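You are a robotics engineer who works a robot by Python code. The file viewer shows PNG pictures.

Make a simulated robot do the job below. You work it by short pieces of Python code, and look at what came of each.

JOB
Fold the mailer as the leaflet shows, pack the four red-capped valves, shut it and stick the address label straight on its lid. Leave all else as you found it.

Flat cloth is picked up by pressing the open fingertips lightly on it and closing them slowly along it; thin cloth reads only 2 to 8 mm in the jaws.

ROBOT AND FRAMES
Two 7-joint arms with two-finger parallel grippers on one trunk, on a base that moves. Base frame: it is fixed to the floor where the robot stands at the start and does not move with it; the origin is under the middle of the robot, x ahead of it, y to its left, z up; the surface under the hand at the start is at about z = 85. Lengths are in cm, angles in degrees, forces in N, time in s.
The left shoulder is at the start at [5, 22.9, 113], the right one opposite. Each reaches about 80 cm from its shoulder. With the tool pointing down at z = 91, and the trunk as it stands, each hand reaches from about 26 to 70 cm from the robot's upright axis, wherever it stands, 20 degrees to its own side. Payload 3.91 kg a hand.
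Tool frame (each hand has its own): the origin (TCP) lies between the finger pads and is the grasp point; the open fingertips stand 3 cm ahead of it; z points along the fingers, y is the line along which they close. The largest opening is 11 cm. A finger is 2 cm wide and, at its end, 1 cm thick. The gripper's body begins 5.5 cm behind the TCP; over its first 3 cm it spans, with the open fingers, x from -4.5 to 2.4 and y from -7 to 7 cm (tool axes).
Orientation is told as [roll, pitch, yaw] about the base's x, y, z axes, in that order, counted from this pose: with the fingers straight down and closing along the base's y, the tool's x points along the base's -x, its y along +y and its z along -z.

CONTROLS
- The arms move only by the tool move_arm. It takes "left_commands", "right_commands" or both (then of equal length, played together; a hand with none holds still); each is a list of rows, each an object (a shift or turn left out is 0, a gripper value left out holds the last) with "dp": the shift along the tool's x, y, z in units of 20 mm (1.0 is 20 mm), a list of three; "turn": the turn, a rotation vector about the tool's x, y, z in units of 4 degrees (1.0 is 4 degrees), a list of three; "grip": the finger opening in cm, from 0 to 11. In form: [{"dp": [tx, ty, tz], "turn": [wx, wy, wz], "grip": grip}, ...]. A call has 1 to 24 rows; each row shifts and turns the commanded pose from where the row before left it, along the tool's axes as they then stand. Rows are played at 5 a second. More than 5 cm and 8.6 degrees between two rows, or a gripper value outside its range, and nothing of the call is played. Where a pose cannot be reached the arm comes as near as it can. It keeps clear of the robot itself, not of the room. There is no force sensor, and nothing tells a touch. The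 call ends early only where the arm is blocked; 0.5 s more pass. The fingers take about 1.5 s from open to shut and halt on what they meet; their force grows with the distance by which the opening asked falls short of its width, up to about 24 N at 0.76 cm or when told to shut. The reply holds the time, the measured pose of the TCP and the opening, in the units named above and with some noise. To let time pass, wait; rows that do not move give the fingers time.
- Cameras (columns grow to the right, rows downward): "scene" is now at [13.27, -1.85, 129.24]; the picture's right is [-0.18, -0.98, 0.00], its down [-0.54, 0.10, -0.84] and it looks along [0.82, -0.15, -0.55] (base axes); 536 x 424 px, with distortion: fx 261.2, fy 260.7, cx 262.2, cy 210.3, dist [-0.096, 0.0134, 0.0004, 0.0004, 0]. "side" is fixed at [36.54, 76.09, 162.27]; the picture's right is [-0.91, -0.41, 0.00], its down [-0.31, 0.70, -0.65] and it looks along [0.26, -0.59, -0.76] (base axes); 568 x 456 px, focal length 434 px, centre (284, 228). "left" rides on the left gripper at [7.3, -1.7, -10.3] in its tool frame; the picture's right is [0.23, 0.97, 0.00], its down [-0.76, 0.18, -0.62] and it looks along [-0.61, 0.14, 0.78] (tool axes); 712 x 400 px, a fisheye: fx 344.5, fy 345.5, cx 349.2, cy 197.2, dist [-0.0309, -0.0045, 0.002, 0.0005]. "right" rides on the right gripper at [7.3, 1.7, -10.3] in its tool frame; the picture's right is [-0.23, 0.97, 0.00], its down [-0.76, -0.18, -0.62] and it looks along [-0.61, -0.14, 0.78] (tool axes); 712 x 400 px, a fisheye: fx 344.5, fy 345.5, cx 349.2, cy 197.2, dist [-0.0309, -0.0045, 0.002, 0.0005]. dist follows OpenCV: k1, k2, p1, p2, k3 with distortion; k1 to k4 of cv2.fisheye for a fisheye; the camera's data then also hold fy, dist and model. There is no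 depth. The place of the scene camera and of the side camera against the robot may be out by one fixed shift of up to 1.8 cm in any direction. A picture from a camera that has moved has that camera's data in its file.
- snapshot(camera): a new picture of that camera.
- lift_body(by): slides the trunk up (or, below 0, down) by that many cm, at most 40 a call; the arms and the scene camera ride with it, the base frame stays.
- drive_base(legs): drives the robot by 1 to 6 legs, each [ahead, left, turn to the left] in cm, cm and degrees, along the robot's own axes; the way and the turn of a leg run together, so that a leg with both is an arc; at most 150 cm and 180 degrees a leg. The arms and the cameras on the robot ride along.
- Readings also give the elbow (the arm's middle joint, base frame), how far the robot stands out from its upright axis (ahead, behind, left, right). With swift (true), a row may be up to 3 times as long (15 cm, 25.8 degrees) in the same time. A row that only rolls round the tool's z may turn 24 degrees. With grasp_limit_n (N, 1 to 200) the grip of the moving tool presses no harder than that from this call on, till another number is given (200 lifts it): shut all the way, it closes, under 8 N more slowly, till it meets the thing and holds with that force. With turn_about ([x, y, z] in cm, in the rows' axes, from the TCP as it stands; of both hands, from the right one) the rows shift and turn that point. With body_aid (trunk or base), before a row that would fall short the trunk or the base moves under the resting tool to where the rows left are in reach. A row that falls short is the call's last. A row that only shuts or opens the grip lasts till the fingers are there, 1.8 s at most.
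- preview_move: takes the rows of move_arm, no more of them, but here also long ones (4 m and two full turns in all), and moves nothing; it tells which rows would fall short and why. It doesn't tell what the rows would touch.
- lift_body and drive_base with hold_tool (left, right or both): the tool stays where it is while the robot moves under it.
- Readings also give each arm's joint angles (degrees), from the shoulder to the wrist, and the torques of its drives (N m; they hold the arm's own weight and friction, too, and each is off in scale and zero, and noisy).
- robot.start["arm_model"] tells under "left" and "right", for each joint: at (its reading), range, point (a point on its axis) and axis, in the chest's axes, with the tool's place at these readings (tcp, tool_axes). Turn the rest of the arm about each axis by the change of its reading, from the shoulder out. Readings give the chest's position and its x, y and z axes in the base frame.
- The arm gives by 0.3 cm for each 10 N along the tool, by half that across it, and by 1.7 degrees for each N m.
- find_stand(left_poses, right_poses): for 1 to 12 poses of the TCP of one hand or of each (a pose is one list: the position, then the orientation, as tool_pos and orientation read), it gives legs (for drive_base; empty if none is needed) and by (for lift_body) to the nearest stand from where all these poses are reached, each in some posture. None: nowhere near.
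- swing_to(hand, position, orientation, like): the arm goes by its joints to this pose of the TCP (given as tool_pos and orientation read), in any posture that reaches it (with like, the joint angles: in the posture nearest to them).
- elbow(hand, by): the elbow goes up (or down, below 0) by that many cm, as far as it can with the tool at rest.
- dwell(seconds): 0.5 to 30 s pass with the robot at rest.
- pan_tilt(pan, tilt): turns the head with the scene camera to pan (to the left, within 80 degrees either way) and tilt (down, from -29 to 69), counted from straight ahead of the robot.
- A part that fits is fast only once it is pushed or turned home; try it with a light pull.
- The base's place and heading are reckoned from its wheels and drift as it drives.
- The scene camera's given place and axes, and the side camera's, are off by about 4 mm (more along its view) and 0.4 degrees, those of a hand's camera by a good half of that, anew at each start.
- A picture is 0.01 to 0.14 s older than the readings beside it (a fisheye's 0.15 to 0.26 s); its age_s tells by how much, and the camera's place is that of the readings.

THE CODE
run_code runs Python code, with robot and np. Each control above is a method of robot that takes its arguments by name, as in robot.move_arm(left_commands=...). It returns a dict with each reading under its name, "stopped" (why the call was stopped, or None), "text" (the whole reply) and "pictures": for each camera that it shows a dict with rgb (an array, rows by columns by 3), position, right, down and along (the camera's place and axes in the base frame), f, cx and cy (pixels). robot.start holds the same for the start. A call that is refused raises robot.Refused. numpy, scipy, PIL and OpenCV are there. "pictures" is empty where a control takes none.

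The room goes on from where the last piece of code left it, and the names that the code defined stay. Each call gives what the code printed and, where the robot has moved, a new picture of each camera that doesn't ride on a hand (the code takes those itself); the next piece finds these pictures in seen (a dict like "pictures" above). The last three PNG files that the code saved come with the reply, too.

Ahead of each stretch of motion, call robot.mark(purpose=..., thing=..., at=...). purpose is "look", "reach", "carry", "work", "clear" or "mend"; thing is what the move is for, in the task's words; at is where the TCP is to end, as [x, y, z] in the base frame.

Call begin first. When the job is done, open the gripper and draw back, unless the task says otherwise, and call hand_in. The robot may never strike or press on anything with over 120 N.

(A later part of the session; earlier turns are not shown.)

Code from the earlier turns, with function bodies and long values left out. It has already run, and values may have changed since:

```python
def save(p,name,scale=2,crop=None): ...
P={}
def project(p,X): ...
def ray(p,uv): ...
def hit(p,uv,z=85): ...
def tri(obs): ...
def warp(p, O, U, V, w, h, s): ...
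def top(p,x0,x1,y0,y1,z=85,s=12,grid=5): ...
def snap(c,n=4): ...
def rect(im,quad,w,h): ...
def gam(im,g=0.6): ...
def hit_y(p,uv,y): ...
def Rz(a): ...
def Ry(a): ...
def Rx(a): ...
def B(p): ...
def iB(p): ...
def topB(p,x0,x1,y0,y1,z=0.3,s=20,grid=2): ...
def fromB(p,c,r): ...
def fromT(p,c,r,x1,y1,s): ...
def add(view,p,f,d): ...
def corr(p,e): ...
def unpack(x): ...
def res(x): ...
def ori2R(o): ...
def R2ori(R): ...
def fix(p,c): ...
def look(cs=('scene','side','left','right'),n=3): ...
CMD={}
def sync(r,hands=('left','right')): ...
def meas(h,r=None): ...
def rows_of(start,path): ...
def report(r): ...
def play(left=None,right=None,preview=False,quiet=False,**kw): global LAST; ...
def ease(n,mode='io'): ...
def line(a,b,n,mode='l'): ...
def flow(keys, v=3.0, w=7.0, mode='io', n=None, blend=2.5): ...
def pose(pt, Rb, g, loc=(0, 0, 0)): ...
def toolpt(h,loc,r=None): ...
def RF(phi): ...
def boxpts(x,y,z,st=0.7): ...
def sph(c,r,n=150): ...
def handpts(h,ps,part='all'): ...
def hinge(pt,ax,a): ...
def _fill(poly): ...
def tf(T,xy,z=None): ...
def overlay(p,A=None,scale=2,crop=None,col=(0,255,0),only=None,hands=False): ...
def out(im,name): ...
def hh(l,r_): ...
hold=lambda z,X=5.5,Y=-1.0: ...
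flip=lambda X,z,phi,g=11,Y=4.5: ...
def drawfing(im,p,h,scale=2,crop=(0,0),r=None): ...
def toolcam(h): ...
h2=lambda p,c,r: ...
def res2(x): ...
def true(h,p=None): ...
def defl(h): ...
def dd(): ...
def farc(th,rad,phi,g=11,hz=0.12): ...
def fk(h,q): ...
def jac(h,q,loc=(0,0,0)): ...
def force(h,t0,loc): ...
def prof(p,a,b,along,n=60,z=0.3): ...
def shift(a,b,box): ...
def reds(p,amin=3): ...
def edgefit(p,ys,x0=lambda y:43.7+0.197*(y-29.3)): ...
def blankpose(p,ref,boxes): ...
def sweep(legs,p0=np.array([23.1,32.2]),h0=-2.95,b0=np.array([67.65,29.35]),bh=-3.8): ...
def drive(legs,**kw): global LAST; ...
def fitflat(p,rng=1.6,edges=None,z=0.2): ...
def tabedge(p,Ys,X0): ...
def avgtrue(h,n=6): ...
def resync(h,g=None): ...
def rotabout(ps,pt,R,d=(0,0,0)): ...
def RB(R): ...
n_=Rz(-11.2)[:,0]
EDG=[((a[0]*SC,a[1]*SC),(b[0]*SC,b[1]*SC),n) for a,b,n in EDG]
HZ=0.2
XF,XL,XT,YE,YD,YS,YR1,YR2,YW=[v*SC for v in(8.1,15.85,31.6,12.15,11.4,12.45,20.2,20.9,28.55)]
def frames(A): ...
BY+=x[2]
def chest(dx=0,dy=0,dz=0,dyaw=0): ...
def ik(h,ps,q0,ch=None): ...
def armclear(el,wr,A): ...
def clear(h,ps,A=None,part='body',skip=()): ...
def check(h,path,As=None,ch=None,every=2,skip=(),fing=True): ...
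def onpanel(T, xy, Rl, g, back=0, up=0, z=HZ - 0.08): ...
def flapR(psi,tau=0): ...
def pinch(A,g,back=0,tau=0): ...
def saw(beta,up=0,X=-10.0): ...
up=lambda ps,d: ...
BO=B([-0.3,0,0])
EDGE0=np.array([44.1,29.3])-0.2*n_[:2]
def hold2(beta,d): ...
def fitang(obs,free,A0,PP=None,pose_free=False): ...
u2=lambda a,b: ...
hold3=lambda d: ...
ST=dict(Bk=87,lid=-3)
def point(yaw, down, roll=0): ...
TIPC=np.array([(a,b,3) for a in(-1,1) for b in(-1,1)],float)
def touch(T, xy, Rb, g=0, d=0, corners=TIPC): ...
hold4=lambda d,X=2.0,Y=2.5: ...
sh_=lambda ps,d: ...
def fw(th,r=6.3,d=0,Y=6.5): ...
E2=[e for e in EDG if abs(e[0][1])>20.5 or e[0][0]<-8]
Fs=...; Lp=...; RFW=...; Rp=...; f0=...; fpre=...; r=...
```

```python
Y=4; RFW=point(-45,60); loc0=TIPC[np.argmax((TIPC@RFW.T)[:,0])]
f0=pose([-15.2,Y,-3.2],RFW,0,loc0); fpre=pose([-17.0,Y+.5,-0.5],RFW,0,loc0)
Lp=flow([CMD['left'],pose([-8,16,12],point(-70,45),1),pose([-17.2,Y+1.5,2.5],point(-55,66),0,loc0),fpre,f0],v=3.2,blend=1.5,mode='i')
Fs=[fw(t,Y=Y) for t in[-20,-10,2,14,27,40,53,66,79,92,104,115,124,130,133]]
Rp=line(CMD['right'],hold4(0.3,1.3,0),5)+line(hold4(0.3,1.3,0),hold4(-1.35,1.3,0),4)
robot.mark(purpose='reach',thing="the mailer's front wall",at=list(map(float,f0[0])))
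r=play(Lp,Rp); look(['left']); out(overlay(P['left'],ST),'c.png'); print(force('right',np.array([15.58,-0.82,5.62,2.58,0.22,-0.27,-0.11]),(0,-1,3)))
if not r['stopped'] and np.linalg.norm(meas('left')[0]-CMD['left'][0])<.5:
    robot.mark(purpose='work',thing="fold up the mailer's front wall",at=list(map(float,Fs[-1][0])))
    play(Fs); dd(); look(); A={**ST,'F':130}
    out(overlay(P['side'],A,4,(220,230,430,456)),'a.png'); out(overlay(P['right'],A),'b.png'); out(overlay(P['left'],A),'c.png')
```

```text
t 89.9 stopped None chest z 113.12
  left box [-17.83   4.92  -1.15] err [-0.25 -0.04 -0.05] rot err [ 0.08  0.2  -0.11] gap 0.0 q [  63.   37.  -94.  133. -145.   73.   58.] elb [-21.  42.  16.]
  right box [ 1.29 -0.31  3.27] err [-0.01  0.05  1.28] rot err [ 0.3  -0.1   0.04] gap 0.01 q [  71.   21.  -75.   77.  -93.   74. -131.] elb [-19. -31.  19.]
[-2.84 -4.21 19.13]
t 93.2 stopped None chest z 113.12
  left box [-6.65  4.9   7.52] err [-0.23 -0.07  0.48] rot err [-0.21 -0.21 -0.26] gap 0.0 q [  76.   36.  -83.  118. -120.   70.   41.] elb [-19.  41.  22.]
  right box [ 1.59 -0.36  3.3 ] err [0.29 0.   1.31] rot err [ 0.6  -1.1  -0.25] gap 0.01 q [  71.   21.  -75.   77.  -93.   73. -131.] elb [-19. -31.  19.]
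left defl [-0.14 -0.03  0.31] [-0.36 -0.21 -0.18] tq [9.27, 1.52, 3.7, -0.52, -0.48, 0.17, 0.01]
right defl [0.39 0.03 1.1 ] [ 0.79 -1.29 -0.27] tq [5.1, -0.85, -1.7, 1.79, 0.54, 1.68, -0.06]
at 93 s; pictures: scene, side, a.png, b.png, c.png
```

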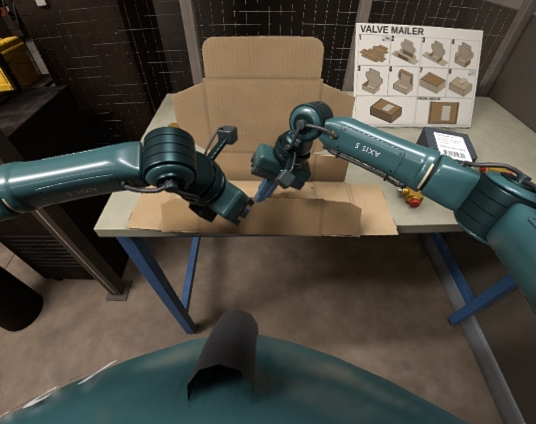

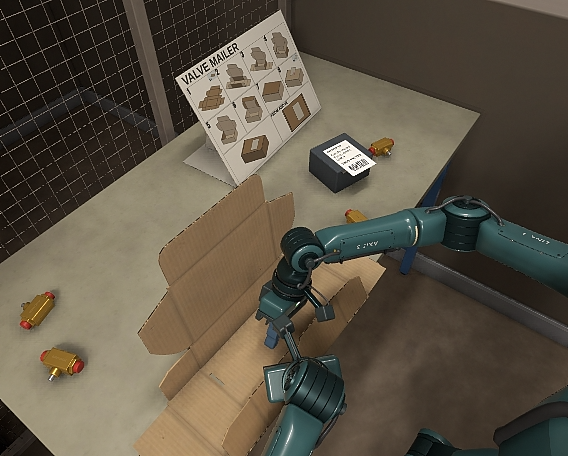

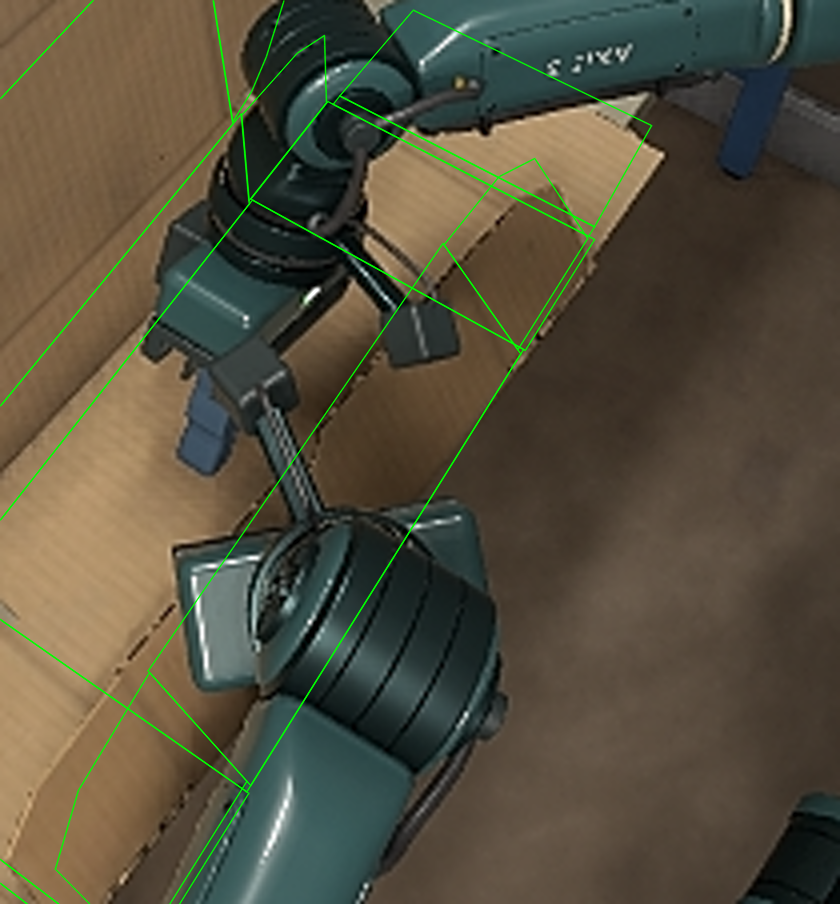

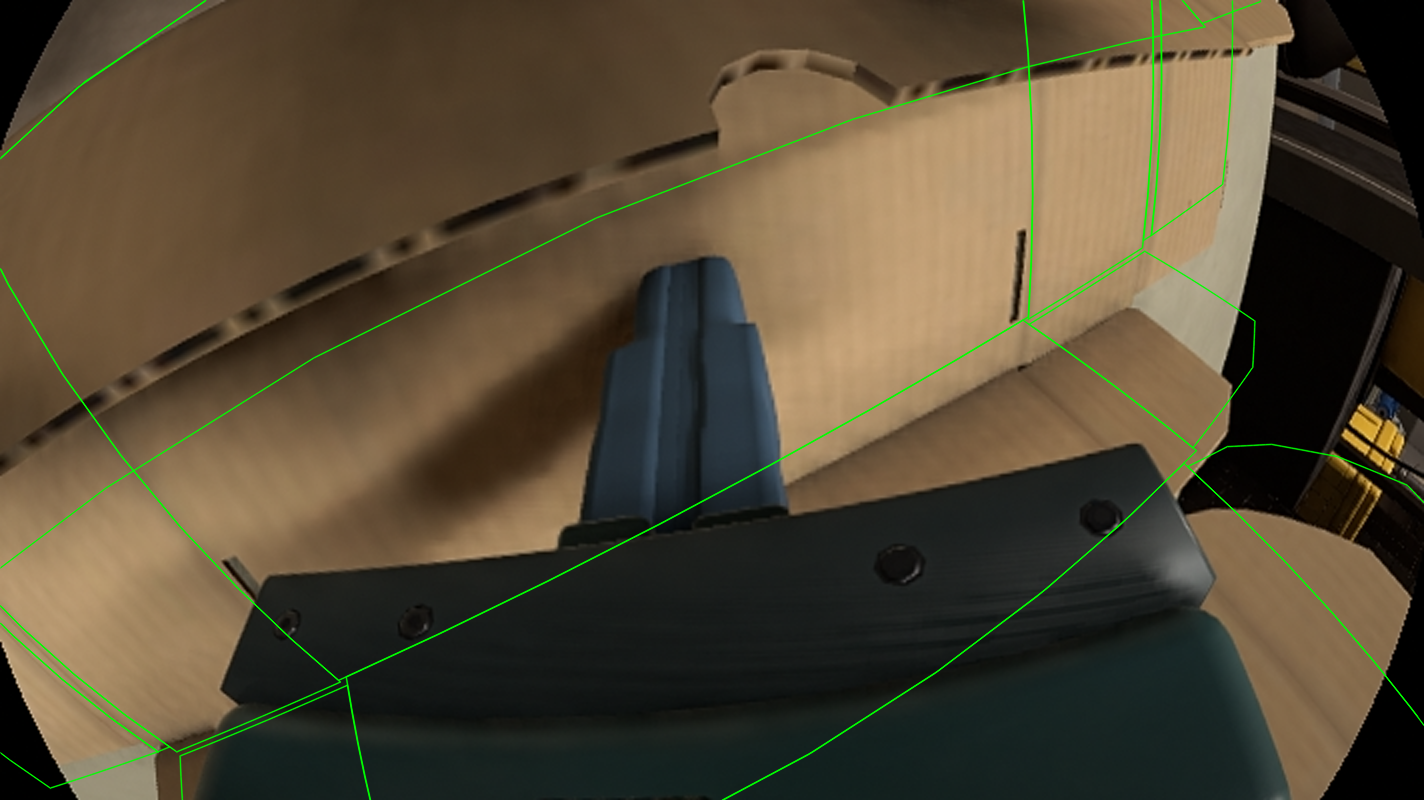

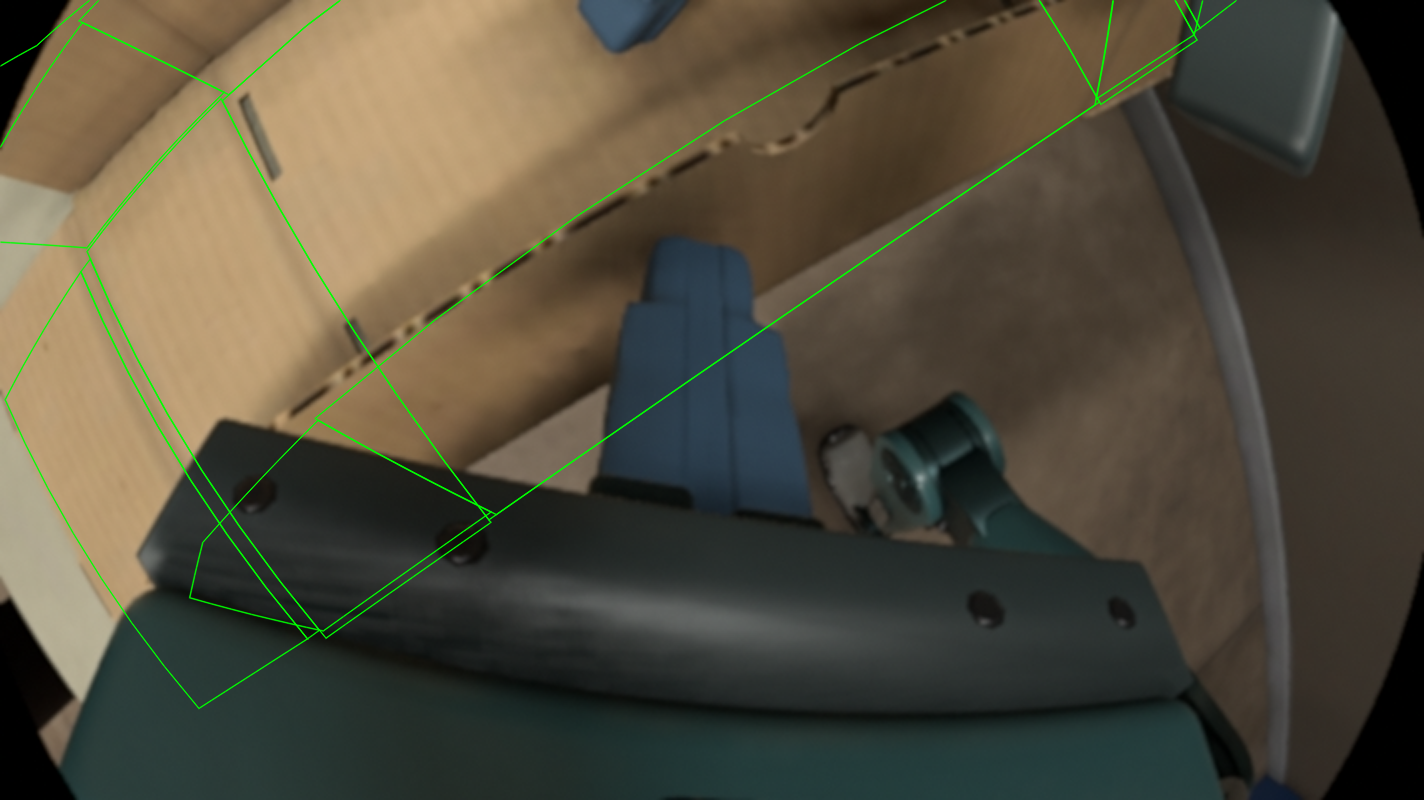

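```python
obs=[('left','base',(4.33,12.03),u2(260,138)),('left','base',(-2.7,12.03),u2(352,323)),('left','F',(-15.97,1.05),u2(733,138)),('left','F',(-15.97,-1.05),u2(833,90)),('left','sL',(8.29,20.42),u2(75,194)),('left','F',(-15.97,YE),u2(277,417)),
 ('right','base',(4.33,12.03),u2(1019,276)),('right','base',(2.7,-12.03),u2(230,560)),('right','base',(8.3,12.4),u2(1022,368)),('right','F',(-15.97,-1.05),u2(717,139)),('right','F',(-15.97,1.05),u2(895,104)),
 ('side','r2R',(-7.63,-28.86),(220+664/4-.4,230+155/4-.4))]
A,x=fitang(obs,['F'],{**ST,'F':120},pose_free=True)
def moved(x):
    global BO,BY
    BO=B([x[-3],x[-2],0]); BY+=x[-1]; print('box',BO,BY,'inside',(BO[:2]-EDGE0)@n_[:2])
moved(x)
out(overlay(P['scene'],A),'a.png'); out(overlay(P['right'],A),'b.png'); out(overlay(P['left'],A),'c.png')
```

```text
{'F': 119.1, 'dx': 0.7, 'dy': 0.3, 'dyaw': -4.8} res [-0.4 -2.  -1.2 -0.1  4.6 -5.3  0.3 -3.  -0.9  0.1 -6.6  2.6 -0.  -2.8 -0.1 -5.7 -3.8 -1.7  7.6  0.6 -2.1 -1.   1.7 -0.7]
box [52.83 41.81 85.  ] -14.174179548136228 inside 6.337637543362944
at 93 s; pictures: a.png, b.png, c.png
```

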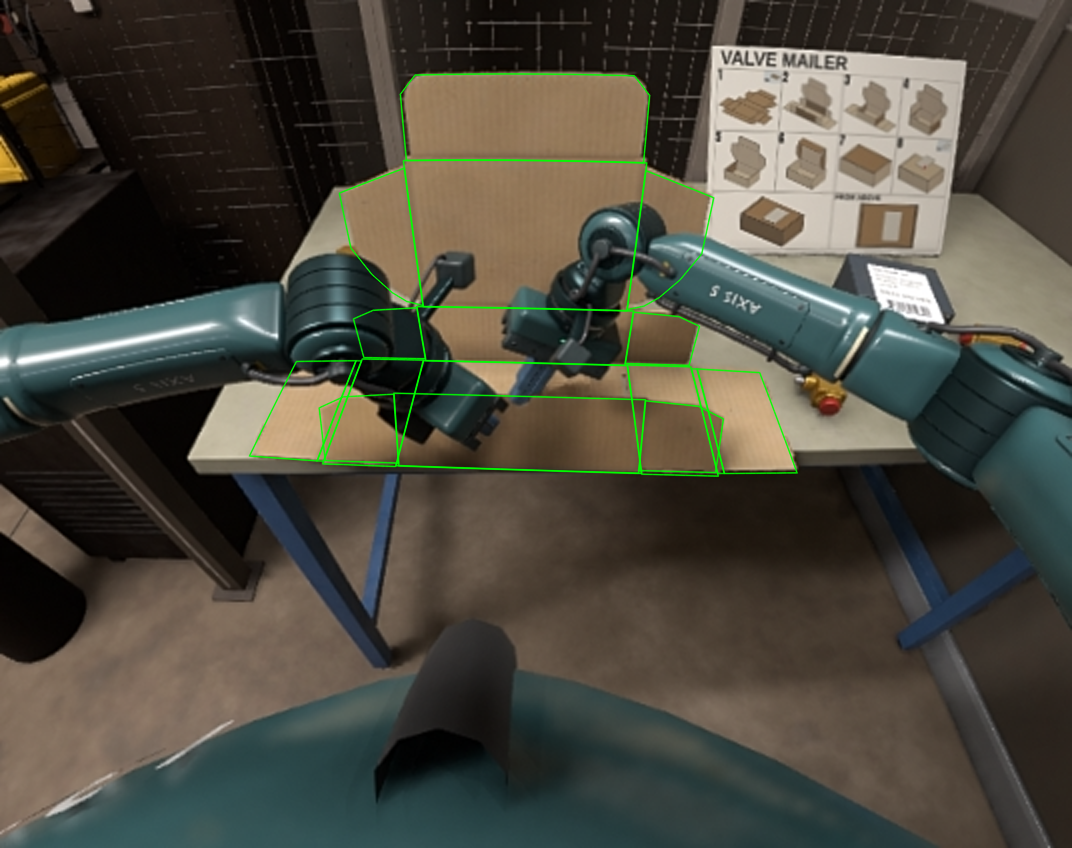

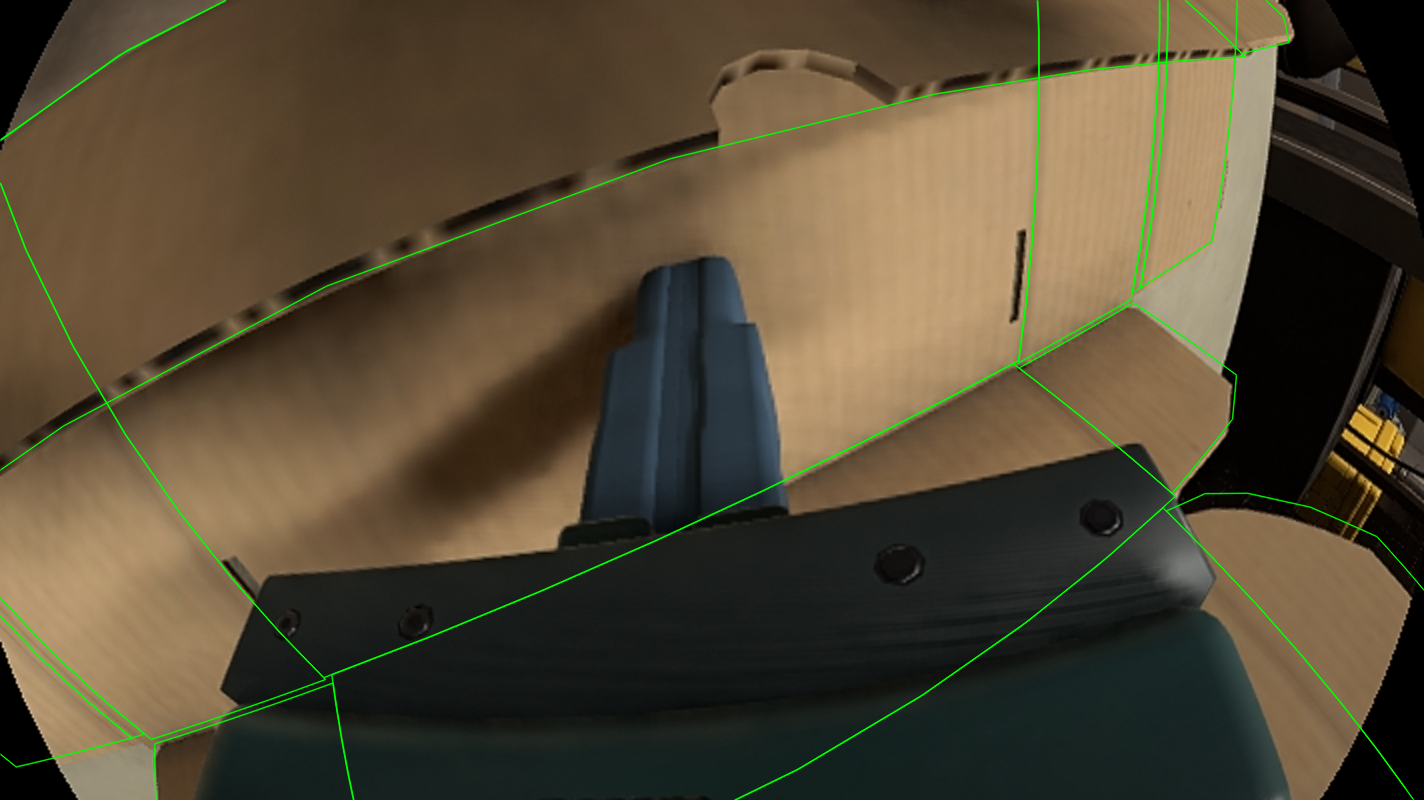

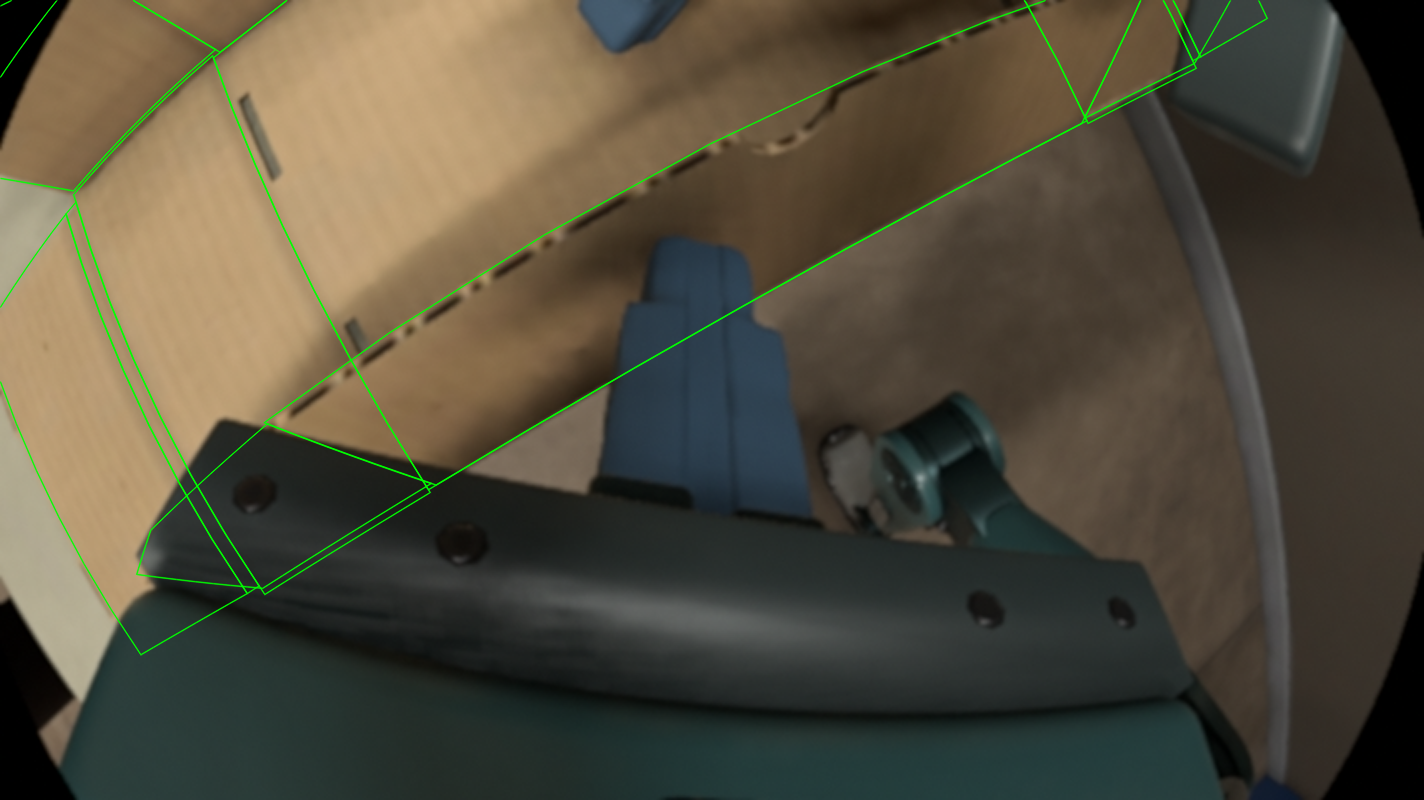

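```python
def arcmove(ps,loc,pt,ax,degs):
    x=iB(ps[0]+ps[1]@np.array(loc,float)); o=[]
    for d in degs:
        y=tf(hinge(pt,ax,d),[x])[0]; o.append((ps[0]+(B(y)-B(x)),ps[1],ps[2]))
    return o
locc=TIPC[np.argmax((TIPC@RFW.T)@frames(dict(F=125))['F'][:3,2])]; print(locc,toolpt('left',locc))
Fs=arcmove(CMD['left'],locc,[-XF,0,HZ],[0,1,0],[3,8,12,14])
robot.mark(purpose='work',thing="fold up the mailer's front wall",at=list(map(float,Fs[-1][0])))
play(Fs); look(); A={**ST,'F':131}
out(overlay(P['right'],A),'b.png'); out(overlay(P['left'],A),'c.png')
```

```text
[ 1. -1.  3.] [-5.27  3.14  5.43]
t 94.5 stopped None chest z 113.11
  left box [-6.6   4.05  6.67] err [-0.15  0.04  0.53] rot err [-0.26 -0.44 -0.11] gap 0.0 q [  75.   36.  -83.  115. -120.   69.   39.] elb [-23.  39.  22.]
  right box [ 0.93 -0.62  3.3 ] err [0.29 0.03 1.31] rot err [ 0.69 -1.05 -0.25] gap 0.01 q [  71.   21.  -75.   77.  -93.   73. -131.] elb [-17. -32.  19.]
at 94 s; pictures: scene, side, b.png, c.png
```

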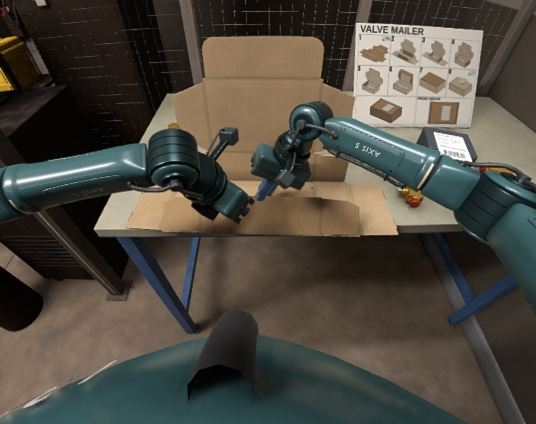

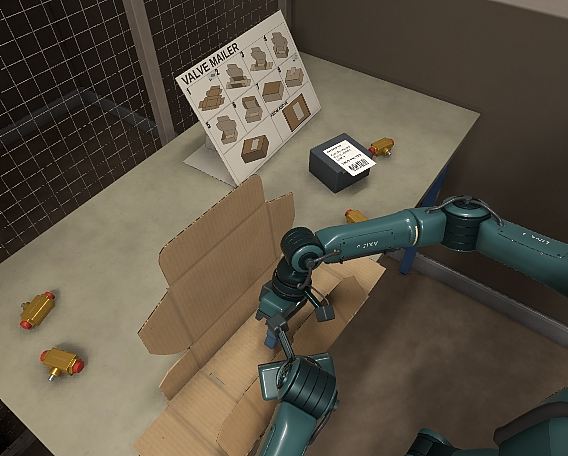

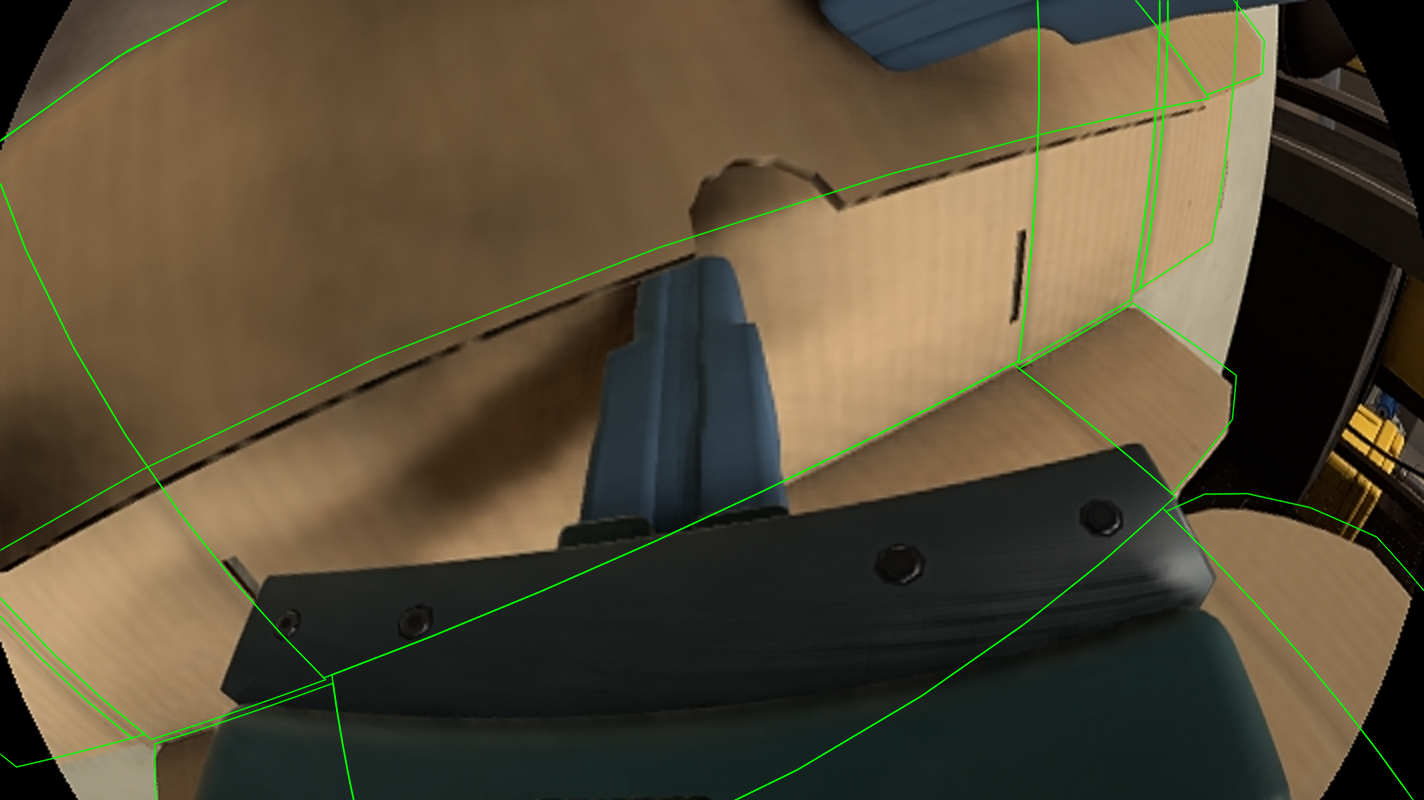

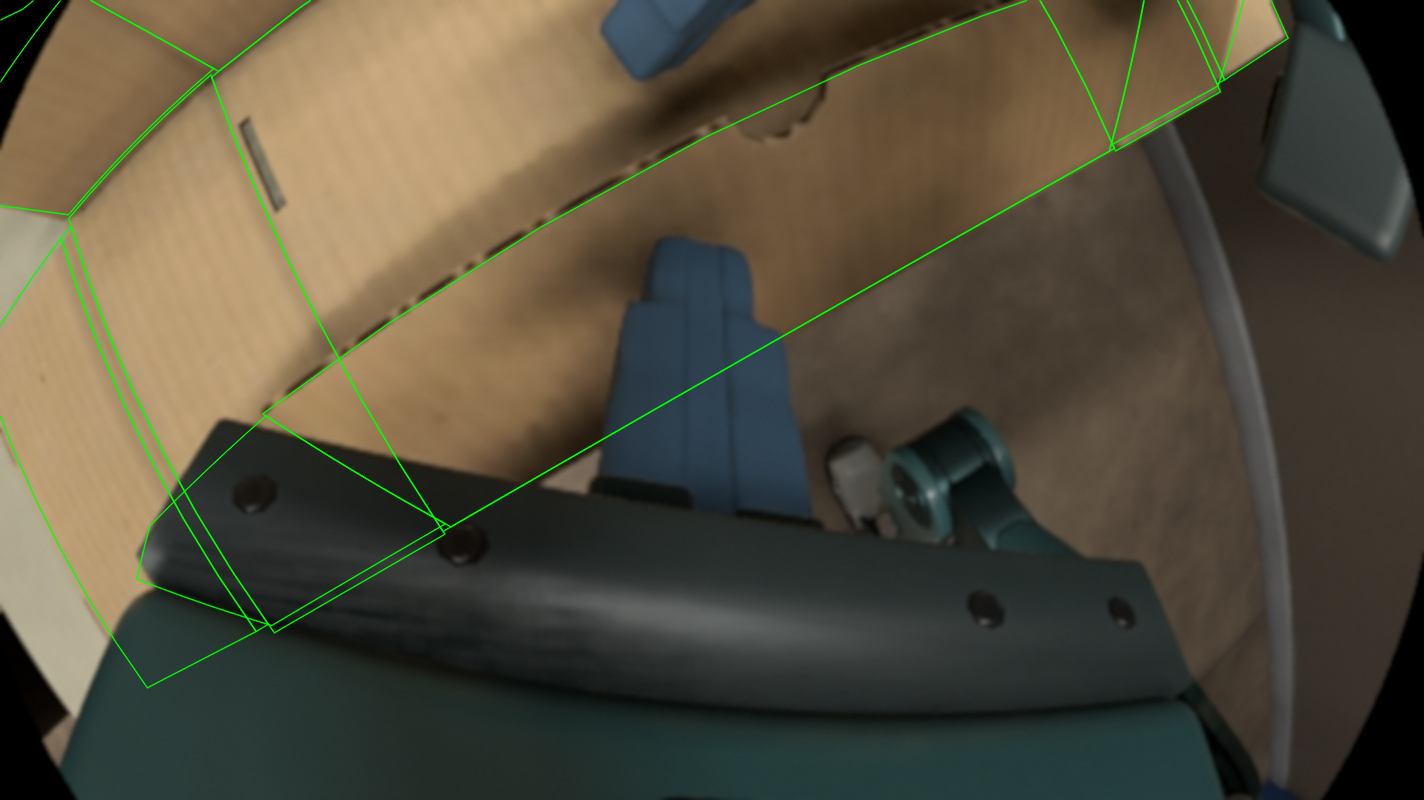

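```python
import inspect
look()
out(P['scene']['rgb'],'a',2) if False else None
```

```text
at 94 s; pictures: none, as the robot has not moved
```

```python
print(TIPC, locc)
TC0=np.array([0,0,3.])
def etouch(T,xy,Rb,d=0,g=0):
    n=T[:3,2]; off=max(((TIPC-TC0)@Rb.T)@n)
    return pose(tf(T,[[xy[0],xy[1],d]])[0]-n*off,Rb,g,TC0)
A0=dict(ST,F=90)
def fear(a,s=1,d=0,r=6.0,z=2.4):
    yaw=-s*np.interp(a,[0,137],[55,85]); k='eFL' if s>0 else 'eFR'
    return etouch(frames({**A0,k:a})[k],(-XF-z,s*(YE+r)),point(yaw,60),d)
def bear(a,s=1,d=0,r=6.0,z=2.4):
    yaw=-s*np.interp(a,[0,30,137],[82,78,45]); k='eBL' if s>0 else 'eBR'
    return etouch(frames({**A0,k:a})[k],(XF+z,s*(YE+r)),point(yaw,np.interp(a,[0,137],[45,52])),d)
rel=arcmove(CMD['left'],locc,[-XF,0,HZ],[0,1,0],[-15,-30,-45,-60])
p1=flow([CMD['left']]+rel+[fear(0,d=-1.6)],v=2.6,blend=1.0)
print(len(p1)); check('left',p1,A0)
angs=np.linspace(0,137,9)
print('front ear'); check('left',[fear(a) for a in angs],[{**A0,'eFL':a} for a in angs],every=1,skip=('eFL',))
print('back ear'); check('left',[bear(a) for a in angs],[{**A0,'eFL':92,'eBL':a} for a in angs],every=1,skip=('eBL',))
print([hh(x,CMD['right']) for x in (fear(137),bear(137))])
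```

```text
[[-1. -1.  3.]
 [-1.  1.  3.]
 [ 1. -1.  3.]
 [ 1.  1.  3.]] [ 1. -1.  3.]
12
0 [-7.   4.   6.6] body F 1.2 tab 9.2 | fing F 0.1 tab 3.5 | arm 11.9 q [  75.   35.  -83.  116. -120.   70.   40.] e0.0 el [-23.  39.  22.]
2 [-10.2   4.    7.9] body F 3.9 tab 11.4 | fing F 0.1 tab 5.5 | arm 14.5 q [  76.   37.  -83.  123. -121.   73.   45.] e0.0 el [-23.  40.  22.]
4 [-11.9   6.7   7.4] body eFL 4.5 tab 11.5 | fing F 1.3 tab 6.0 | arm 14.9 q [  75.   44.  -83.  128. -120.   71.   41.] e0.0 el [-26.  42.  22.]
6 [-12.   11.    6.7] body eFL 4.0 tab 10.4 | fing F 1.5 tab 5.4 | arm 14.5 q [  74.   53.  -83.  129. -115.   64.   29.] e0.0 el [-29.  46.  23.]
8 [-12.1  15.3   5.9] body eFL 4.5 tab 9.4 | fing eFL 1.6 tab 4.8 | arm 14.3 q [  73.   62.  -83.  128. -108.   59.   14.] e0.0 el [-33.  49.  24.]
10 [-12.2  18.8   5.3] body eFL 5.4 tab 8.6 | fing eFL 1.8 tab 4.3 | arm 15.0 q [  72.   68.  -83.  126. -102.   56.    1.] e0.0 el [-36.  50.  24.]
11 [-12.2  19.5   5.2] body eFL 5.5 tab 8.4 | fing eFL 1.8 tab 4.2 | arm 15.2 q [  72.   70.  -83.  126. -100.   55.   -1.] e0.0 el [-37.  50.  24.]
front ear
0 [-10.6  19.5   5.2] body r2L 7.8 tab 7.9 | fing sL 2.2 tab 3.1 | arm 14.5 q [ 72.  67. -83. 123. -99.  56.  -3.] e0.0 el [-36.  50.  24.]
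1 [-8.6 19.7  5.2] body r2L 7.5 tab 7.7 | fing sL 1.9 tab 2.1 | arm 14.7 q [ 73.  65. -83. 117. -94.  57. -11.] e0.0 el [-35.  49.  24.]
2 [-6.7 19.4  5.2] body F 7.0 tab 7.7 | fing sL 1.9 tab 2.1 | arm 14.7 q [ 74.  61. -82. 111. -91.  58. -18.] e0.0 el [-33.  48.  24.]
3 [-4.9 18.4  5.2] body F 5.9 tab 7.7 | fing sL 1.9 tab 2.1 | arm 14.6 q [ 74.  57. -82. 106. -88.  59. -24.] e0.0 el [-31.  47.  23.]
4 [-3.5 16.9  5.2] body F 4.7 tab 7.7 | fing sL 1.9 tab 2.1 | arm 13.9 q [ 75.  53. -82. 102. -86.  61. -28.] e0.0 el [-29.  46.  23.]
5 [-2.7 15.4  5.2] body F 3.8 tab 7.7 | fing sL 1.9 tab 2.1 | arm 12.2 q [ 75.  50. -82.  98. -85.  62. -32.] e0.0 el [-28.  45.  23.]
6 [-2.4 13.8  5.2] body F 3.2 tab 7.7 | fing sL 1.9 tab 2.1 | arm 10.8 q [ 75.  46. -82.  96. -83.  63. -35.] e0.0 el [-26.  43.  23.]
7 [-2.5 12.1  5.2] body F 2.6 tab 7.7 | fing base 1.9 tab 2.1 | arm 9.9 q [ 75.  44. -82.  95. -83.  64. -37.] e0.0 el [-25.  42.  22.]
8 [-3.1 10.4  5.2] body F 2.0 tab 7.7 | fing base 1.9 tab 2.1 | arm 9.7 q [ 76.  42. -82.  95. -82.  65. -39.] e0.0 el [-25.  42.  22.]
back ear
0 [ 9.3 20.4  4.7] body dL 1.6 tab 5.4 | fing sL 1.6 tab 1.8 | arm 11.1 q [ 71.  32. -69.  48. -65.  75. -78.] e0.0 el [-22.  38.  20.]
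1 [ 7.4 20.5  4.8] body dL 1.5 tab 5.6 | fing sL 1.7 tab 1.9 | arm 11.4 q [ 70.  38. -70.  59. -66.  70. -71.] e0.0 el [-24.  40.  20.]
2 [ 5.6 20.   4.9] body dL 1.7 tab 5.8 | fing sL 1.8 tab 2.0 | arm 11.6 q [ 69.  43. -71.  69. -68.  66. -64.] e0.0 el [-26.  42.  20.]
3 [ 3.9 19.1  5. ] body dL 2.4 tab 6.0 | fing sL 1.9 tab 2.1 | arm 11.8 q [ 68.  47. -73.  80. -72.  59. -53.] e0.0 el [-27.  44.  20.]
4 [ 2.5 17.6  5.1] body dL 3.3 tab 6.2 | fing sL 2.0 tab 2.2 | arm 12.0 q [ 69.  50. -75.  88. -78.  54. -40.] e0.0 el [-28.  45.  21.]
5 [ 1.5 15.8  5.2] body eFL 4.1 tab 6.4 | fing sL 2.1 tab 2.3 | arm 12.1 q [ 70.  50. -78.  95. -86.  50. -26.] e0.0 el [-28.  45.  21.]
6 [ 1.1 13.8  5.2] body eFL 2.2 tab 6.6 | fing eFL 0.6 tab 2.3 | arm 12.1 q [ 72.  49. -80.  99. -95.  48. -12.] e0.0 el [-28.  44.  22.]
7 [ 1.4 11.7  5.2] body eFL 0.3 tab 6.7 | fing eFL 0.2 tab 2.3 | arm 10.6 q [  73.   46.  -82.  100. -104.   49.    2.] e0.0 el [-26.  43.  22.]
8 [2.2 9.9 5.2] body eFL 0.2 tab 6.8 | fing eFL 1.2 tab 2.2 | arm 9.4 q [  74.   42.  -83.   99. -110.   51.   13.] e0.0 el [-25.  42.  21.]
[np.float64(7.4), np.float64(4.8)]
at 94 s; pictures: none, as the robot has not moved
```

```python
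tp=lambda pt,yaw,down,g=0: pose(pt,point(yaw,down),g,TC0)
rel=arcmove(CMD['left'],locc,[-XF,0,HZ],[0,1,0],[-15,-30,-45,-56])
print([iB(x[0]+x[1]@TC0).round(1) for x in rel])
b0=bear(0,d=-1.3); print(iB(b0[0]+b0[1]@TC0))
keys=[CMD['left']]+rel+[tp([-10.8,9,10.6],-50,58),tp([-7,19,10.2],-62,52),tp([6,23.6,4.8],-78,46),tp([10.8,23,2.9],-82,45),b0]
p1=flow(keys,v=3.0,blend=1.5)
print(len(p1)); check('left',p1,A0,every=1)
```

```text
[array([-6.4,  3. ,  4.5]), array([-7.8,  3. ,  5.1]), array([-9.3,  3. ,  5.4]), array([-10.3,   3. ,   5.3])]
[10.86 18.28  2.46]
22
0 [-7.   4.   6.6] body F 1.2 tab 9.2 | fing F 0.1 tab 3.5 | arm 11.9 q [  75.   35.  -83.  116. -120.   70.   40.] e0.0 el [-23.  39.  22.]
1 [-8.   4.   7.2] body F 2.1 tab 10.0 | fing F 0.1 tab 4.1 | arm 12.9 q [  76.   36.  -83.  118. -120.   71.   41.] e0.0 el [-23.  39.  22.]
2 [-9.5  4.   7.8] body F 3.4 tab 11.0 | fing F 0.1 tab 5.1 | arm 14.0 q [  76.   37.  -83.  122. -120.   72.   44.] e0.0 el [-23.  39.  22.]
3 [-11.2   4.4   8.3] body F 4.7 tab 12.1 | fing F 0.6 tab 6.3 | arm 15.2 q [  76.   38.  -83.  126. -120.   73.   45.] e0.0 el [-24.  40.  22.]
4 [-11.6   6.2   9.8] body eFL 6.2 tab 13.3 | fing F 1.0 tab 7.8 | arm 16.6 q [  77.   43.  -81.  128. -116.   72.   40.] e0.0 el [-25.  42.  23.]
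5 [-11.7   8.3  11.6] body eFL 7.5 tab 14.7 | fing F 1.9 tab 9.3 | arm 18.2 q [  79.   48.  -79.  129. -110.   70.   32.] e0.0 el [-27.  44.  24.]
6 [-11.6  10.6  12.9] body eFL 8.6 tab 15.7 | fing F 2.9 tab 10.5 | arm 19.5 q [  80.   54.  -77.  129. -104.   68.   24.] e0.0 el [-29.  46.  25.]
7 [-10.7  13.1  13. ] body eFL 9.0 tab 15.3 | fing eFL 2.4 tab 10.3 | arm 19.2 q [ 79.  59. -76. 127. -99.  64.  13.] e0.0 el [-31.  48.  25.]
8 [-9.7 15.7 12.8] body eFL 9.4 tab 14.8 | fing eFL 2.4 tab 9.9 | arm 19.1 q [ 77.  63. -75. 124. -93.  61.   1.] e0.0 el [-33.  49.  25.]
9 [-8.7 18.3 12.7] body eFL 10.0 tab 14.4 | fing eFL 2.3 tab 9.7 | arm 19.6 q [ 76.  67. -74. 120. -87.  59. -11.] e0.0 el [-35.  50.  25.]
10 [-7.4 20.6 12.4] body eFL 10.5 tab 13.9 | fing eFL 2.5 tab 9.4 | arm 19.9 q [ 74.  68. -73. 115. -81.  59. -22.] e0.0 el [-36.  50.  25.]
11 [-5.2 21.6 11.4] body eFL 9.8 tab 12.8 | fing eFL 3.4 tab 8.5 | arm 19.4 q [ 73.  66. -73. 108. -76.  59. -32.] e0.0 el [-35.  50.  24.]
12 [-2.7 22.5 10.4] body eFL 9.0 tab 11.7 | fing eFL 5.3 tab 7.5 | arm 19.1 q [ 72.  63. -73. 100. -73.  61. -41.] e0.0 el [-33.  49.  24.]
13 [-0.3 23.5  9.4] body dL 8.6 tab 10.5 | fing r2L 6.3 tab 6.5 | arm 18.0 q [ 71.  59. -72.  91. -69.  63. -50.] e0.0 el [-32.  48.  23.]
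14 [ 2.1 24.4  8.4] body dL 7.5 tab 9.4 | fing eBL 5.1 tab 5.5 | arm 17.2 q [ 71.  54. -71.  81. -66.  66. -59.] e0.0 el [-30.  46.  22.]
15 [ 4.6 25.3  7.4] body dL 7.0 tab 8.3 | fing eBL 3.5 tab 4.5 | arm 16.9 q [ 71.  49. -71.  69. -64.  70. -68.] e0.0 el [-28.  44.  22.]
16 [ 7.1 25.5  6.4] body dL 6.6 tab 7.2 | fing eBL 2.7 tab 3.5 | arm 16.4 q [ 72.  42. -70.  57. -63.  75. -76.] e0.0 el [-25.  42.  21.]
17 [ 9.5 25.1  5.4] body dL 6.3 tab 6.1 | fing eBL 2.2 tab 2.6 | arm 15.7 q [ 73.  34. -70.  42. -62.  79. -84.] e0.0 el [-22.  38.  21.]
18 [10.5 23.9  4.9] body dL 5.3 tab 5.6 | fing eBL 1.7 tab 2.1 | arm 14.4 q [ 74.  30. -70.  36. -62.  80. -86.] e0.0 el [-21.  36.  21.]
19 [10.5 22.2  4.8] body dL 3.8 tab 5.5 | fing eBL 1.1 tab 1.9 | arm 12.8 q [ 74.  29. -71.  38. -63.  78. -84.] e0.0 el [-21.  36.  21.]
20 [10.6 21.1  4.6] body dL 2.8 tab 5.4 | fing eBL 0.6 tab 1.8 | arm 11.6 q [ 73.  29. -71.  40. -63.  77. -82.] e0.0 el [-21.  36.  21.]
21 [10.6 20.4  4.6] body dL 2.2 tab 5.3 | fing eBL 0.5 tab 1.8 | arm 10.9 q [ 73.  29. -71.  41. -63.  76. -82.] e0.0 el [-21.  36.  21.]
at 94 s; pictures: none, as the robot has not moved
```

```python
b0=bear(0,d=-1.7)
keys=[CMD['left']]+rel+[tp([-10.8,9,10.6],-50,58),tp([-7,19,10.2],-62,52),tp([6,23.4,4.8],-78,46),tp([11.0,22.6,2.9],-82,45),b0]
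p1=flow(keys,v=3.2,blend=1.5)
r=play(left=p1,preview=True)
if 'short' not in r['text'].split('\n')[0] or True:
    pass
```

```text
every row is in reach
at 94 s; pictures: scene, side
```

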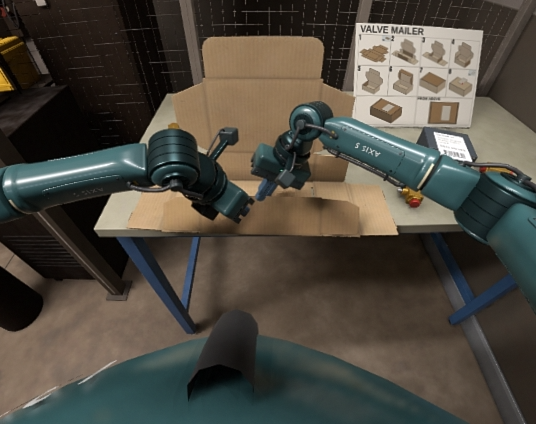

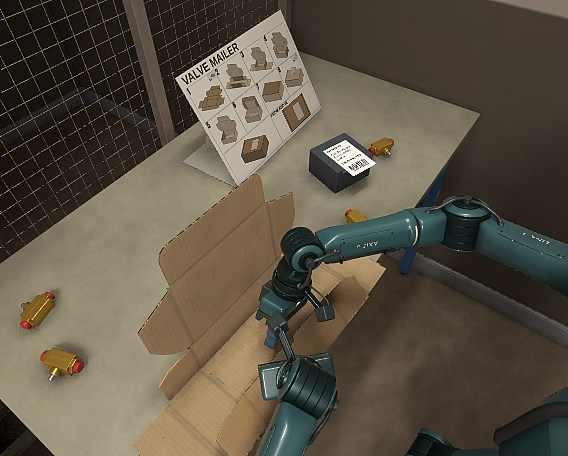

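```python
robot.mark(purpose='reach',thing='left back ear of the mailer',at=[float(v) for v in b0[0]])
play(left=p1)
look()
out(overlay(P['scene'],A0,3,(80,20,440,260)),'a.png'); out(overlay(P['side'],A0,3,(110,160,410,456)),'b.png'); out(overlay(P['left'],A0,1.5),'c.png')
```

```text
t 98.9 stopped None chest z 113.19
  left box [10.9  20.38  4.65] err [-0.07 -0.01  0.09] rot err [ 0.11 -0.06  0.04] gap 0.0 q [ 73.  28. -69.  39. -65.  77. -82.] elb [-21.  35.  21.]
  right box [ 0.9  -0.62  3.3 ] err [0.27 0.03 1.31] rot err [ 0.68 -0.95 -0.25] gap 0.01 q [  71.   21.  -75.   77.  -93.   73. -131.] elb [-17. -33.  19.]
at 99 s; pictures: scene, side, a.png, b.png, c.png
```

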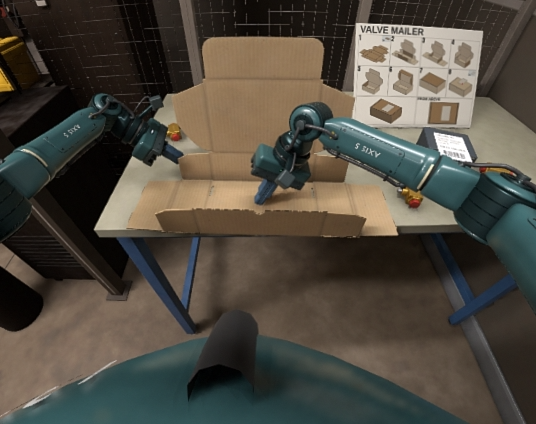

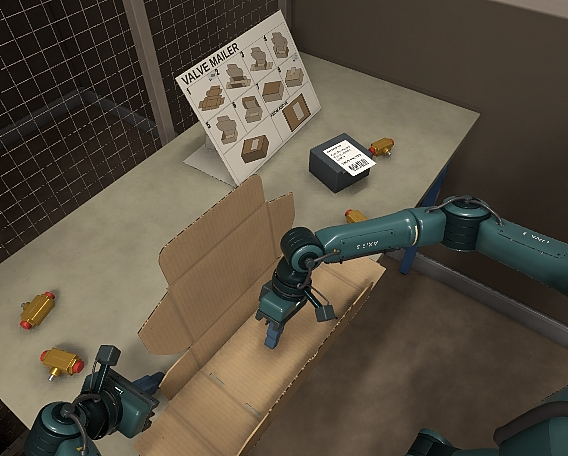

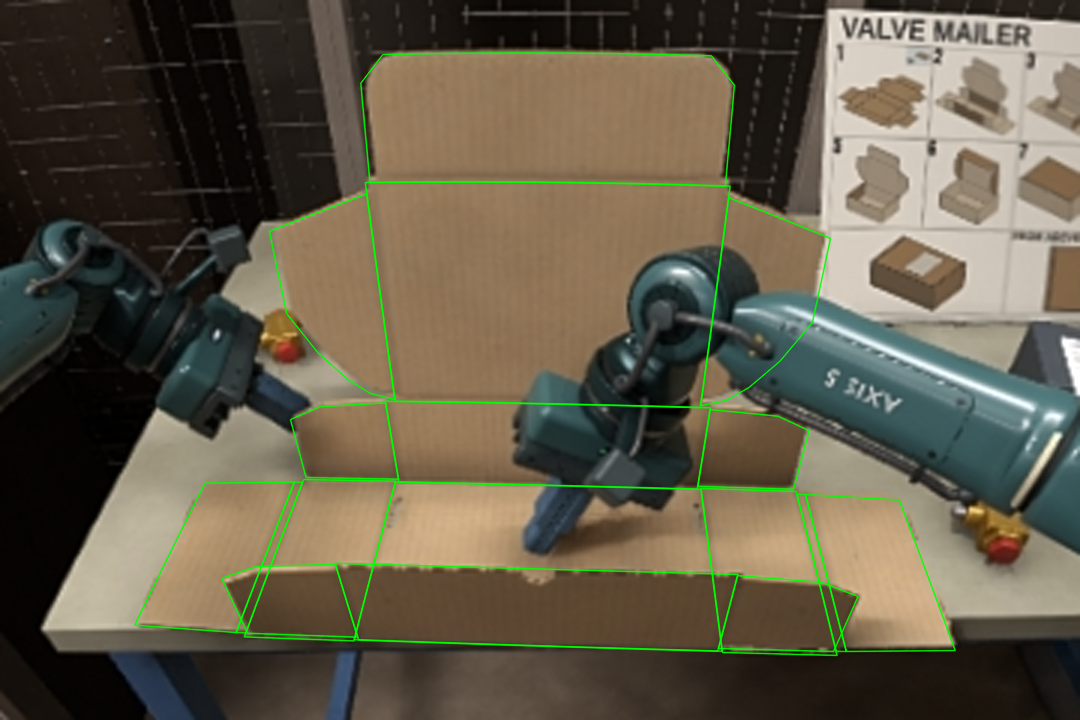

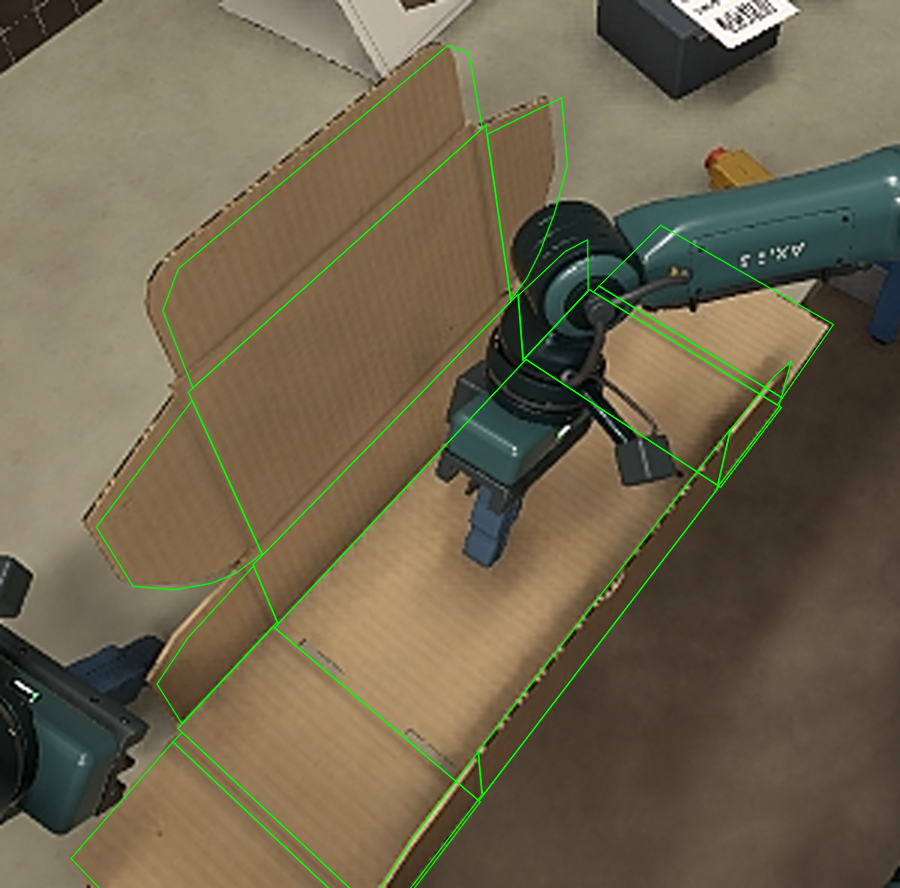

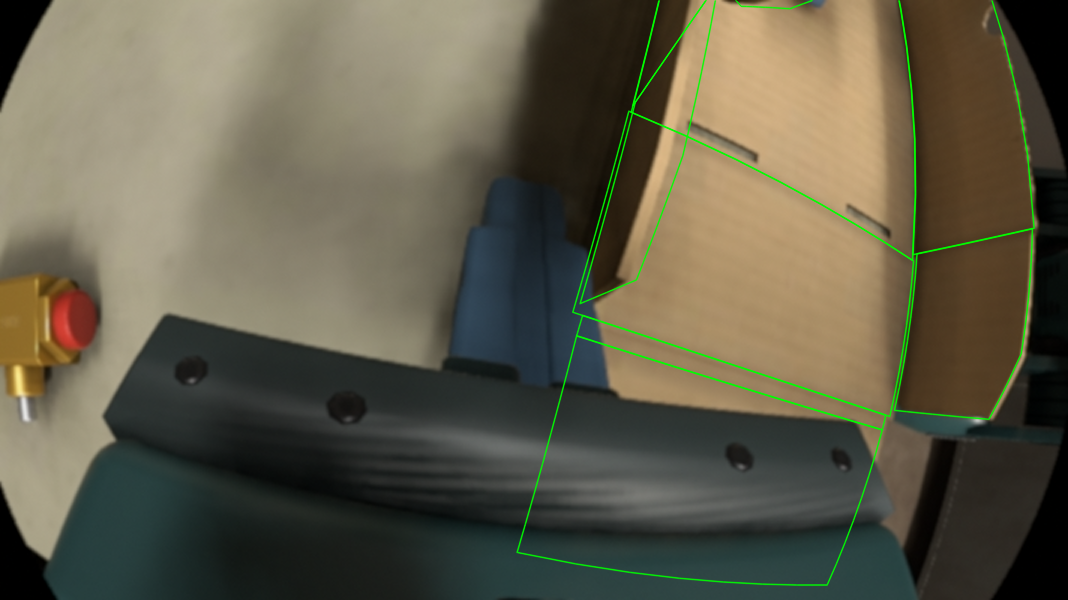

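```python
us=lambda a,b,s,o=(0,0):((a+.5)/s-.5+o[0],(b+.5)/s-.5+o[1])
S3=lambda a,b:us(a,b,3,(110,160))
obs=[('side','eBL',(14.255,20.119),S3(149,680)),('left','eBL',(14.255,20.119),us(621,278,1.5)),('side','dL',(28.91,18.5),S3(85,520)),('side','dR',(28.91,-18.5),S3(545,97)),
     ('left','eFL',(-14.255,20.119),us(989,418,1.5)),('side','eBL',(15.87,12.28),S3(247,560))]
A_,x=fitang(obs,['Bk','lid','F'],A0)
out(overlay(P['side'],A_,3,(110,160,410,456)),'b.png'); out(overlay(P['left'],A_,1.5),'c.png'); out(overlay(P['right'],A_,1.5),'a.png')
```

```text
{'Bk': 83.7, 'lid': -1.4, 'F': 89.8} res [ 1.1 -0.   0.1 -2.4  0.  -0.8  1.8 -1.5 -0.2  0.6  0.3  0.4]
at 99 s; pictures: b.png, c.png, a.png
```

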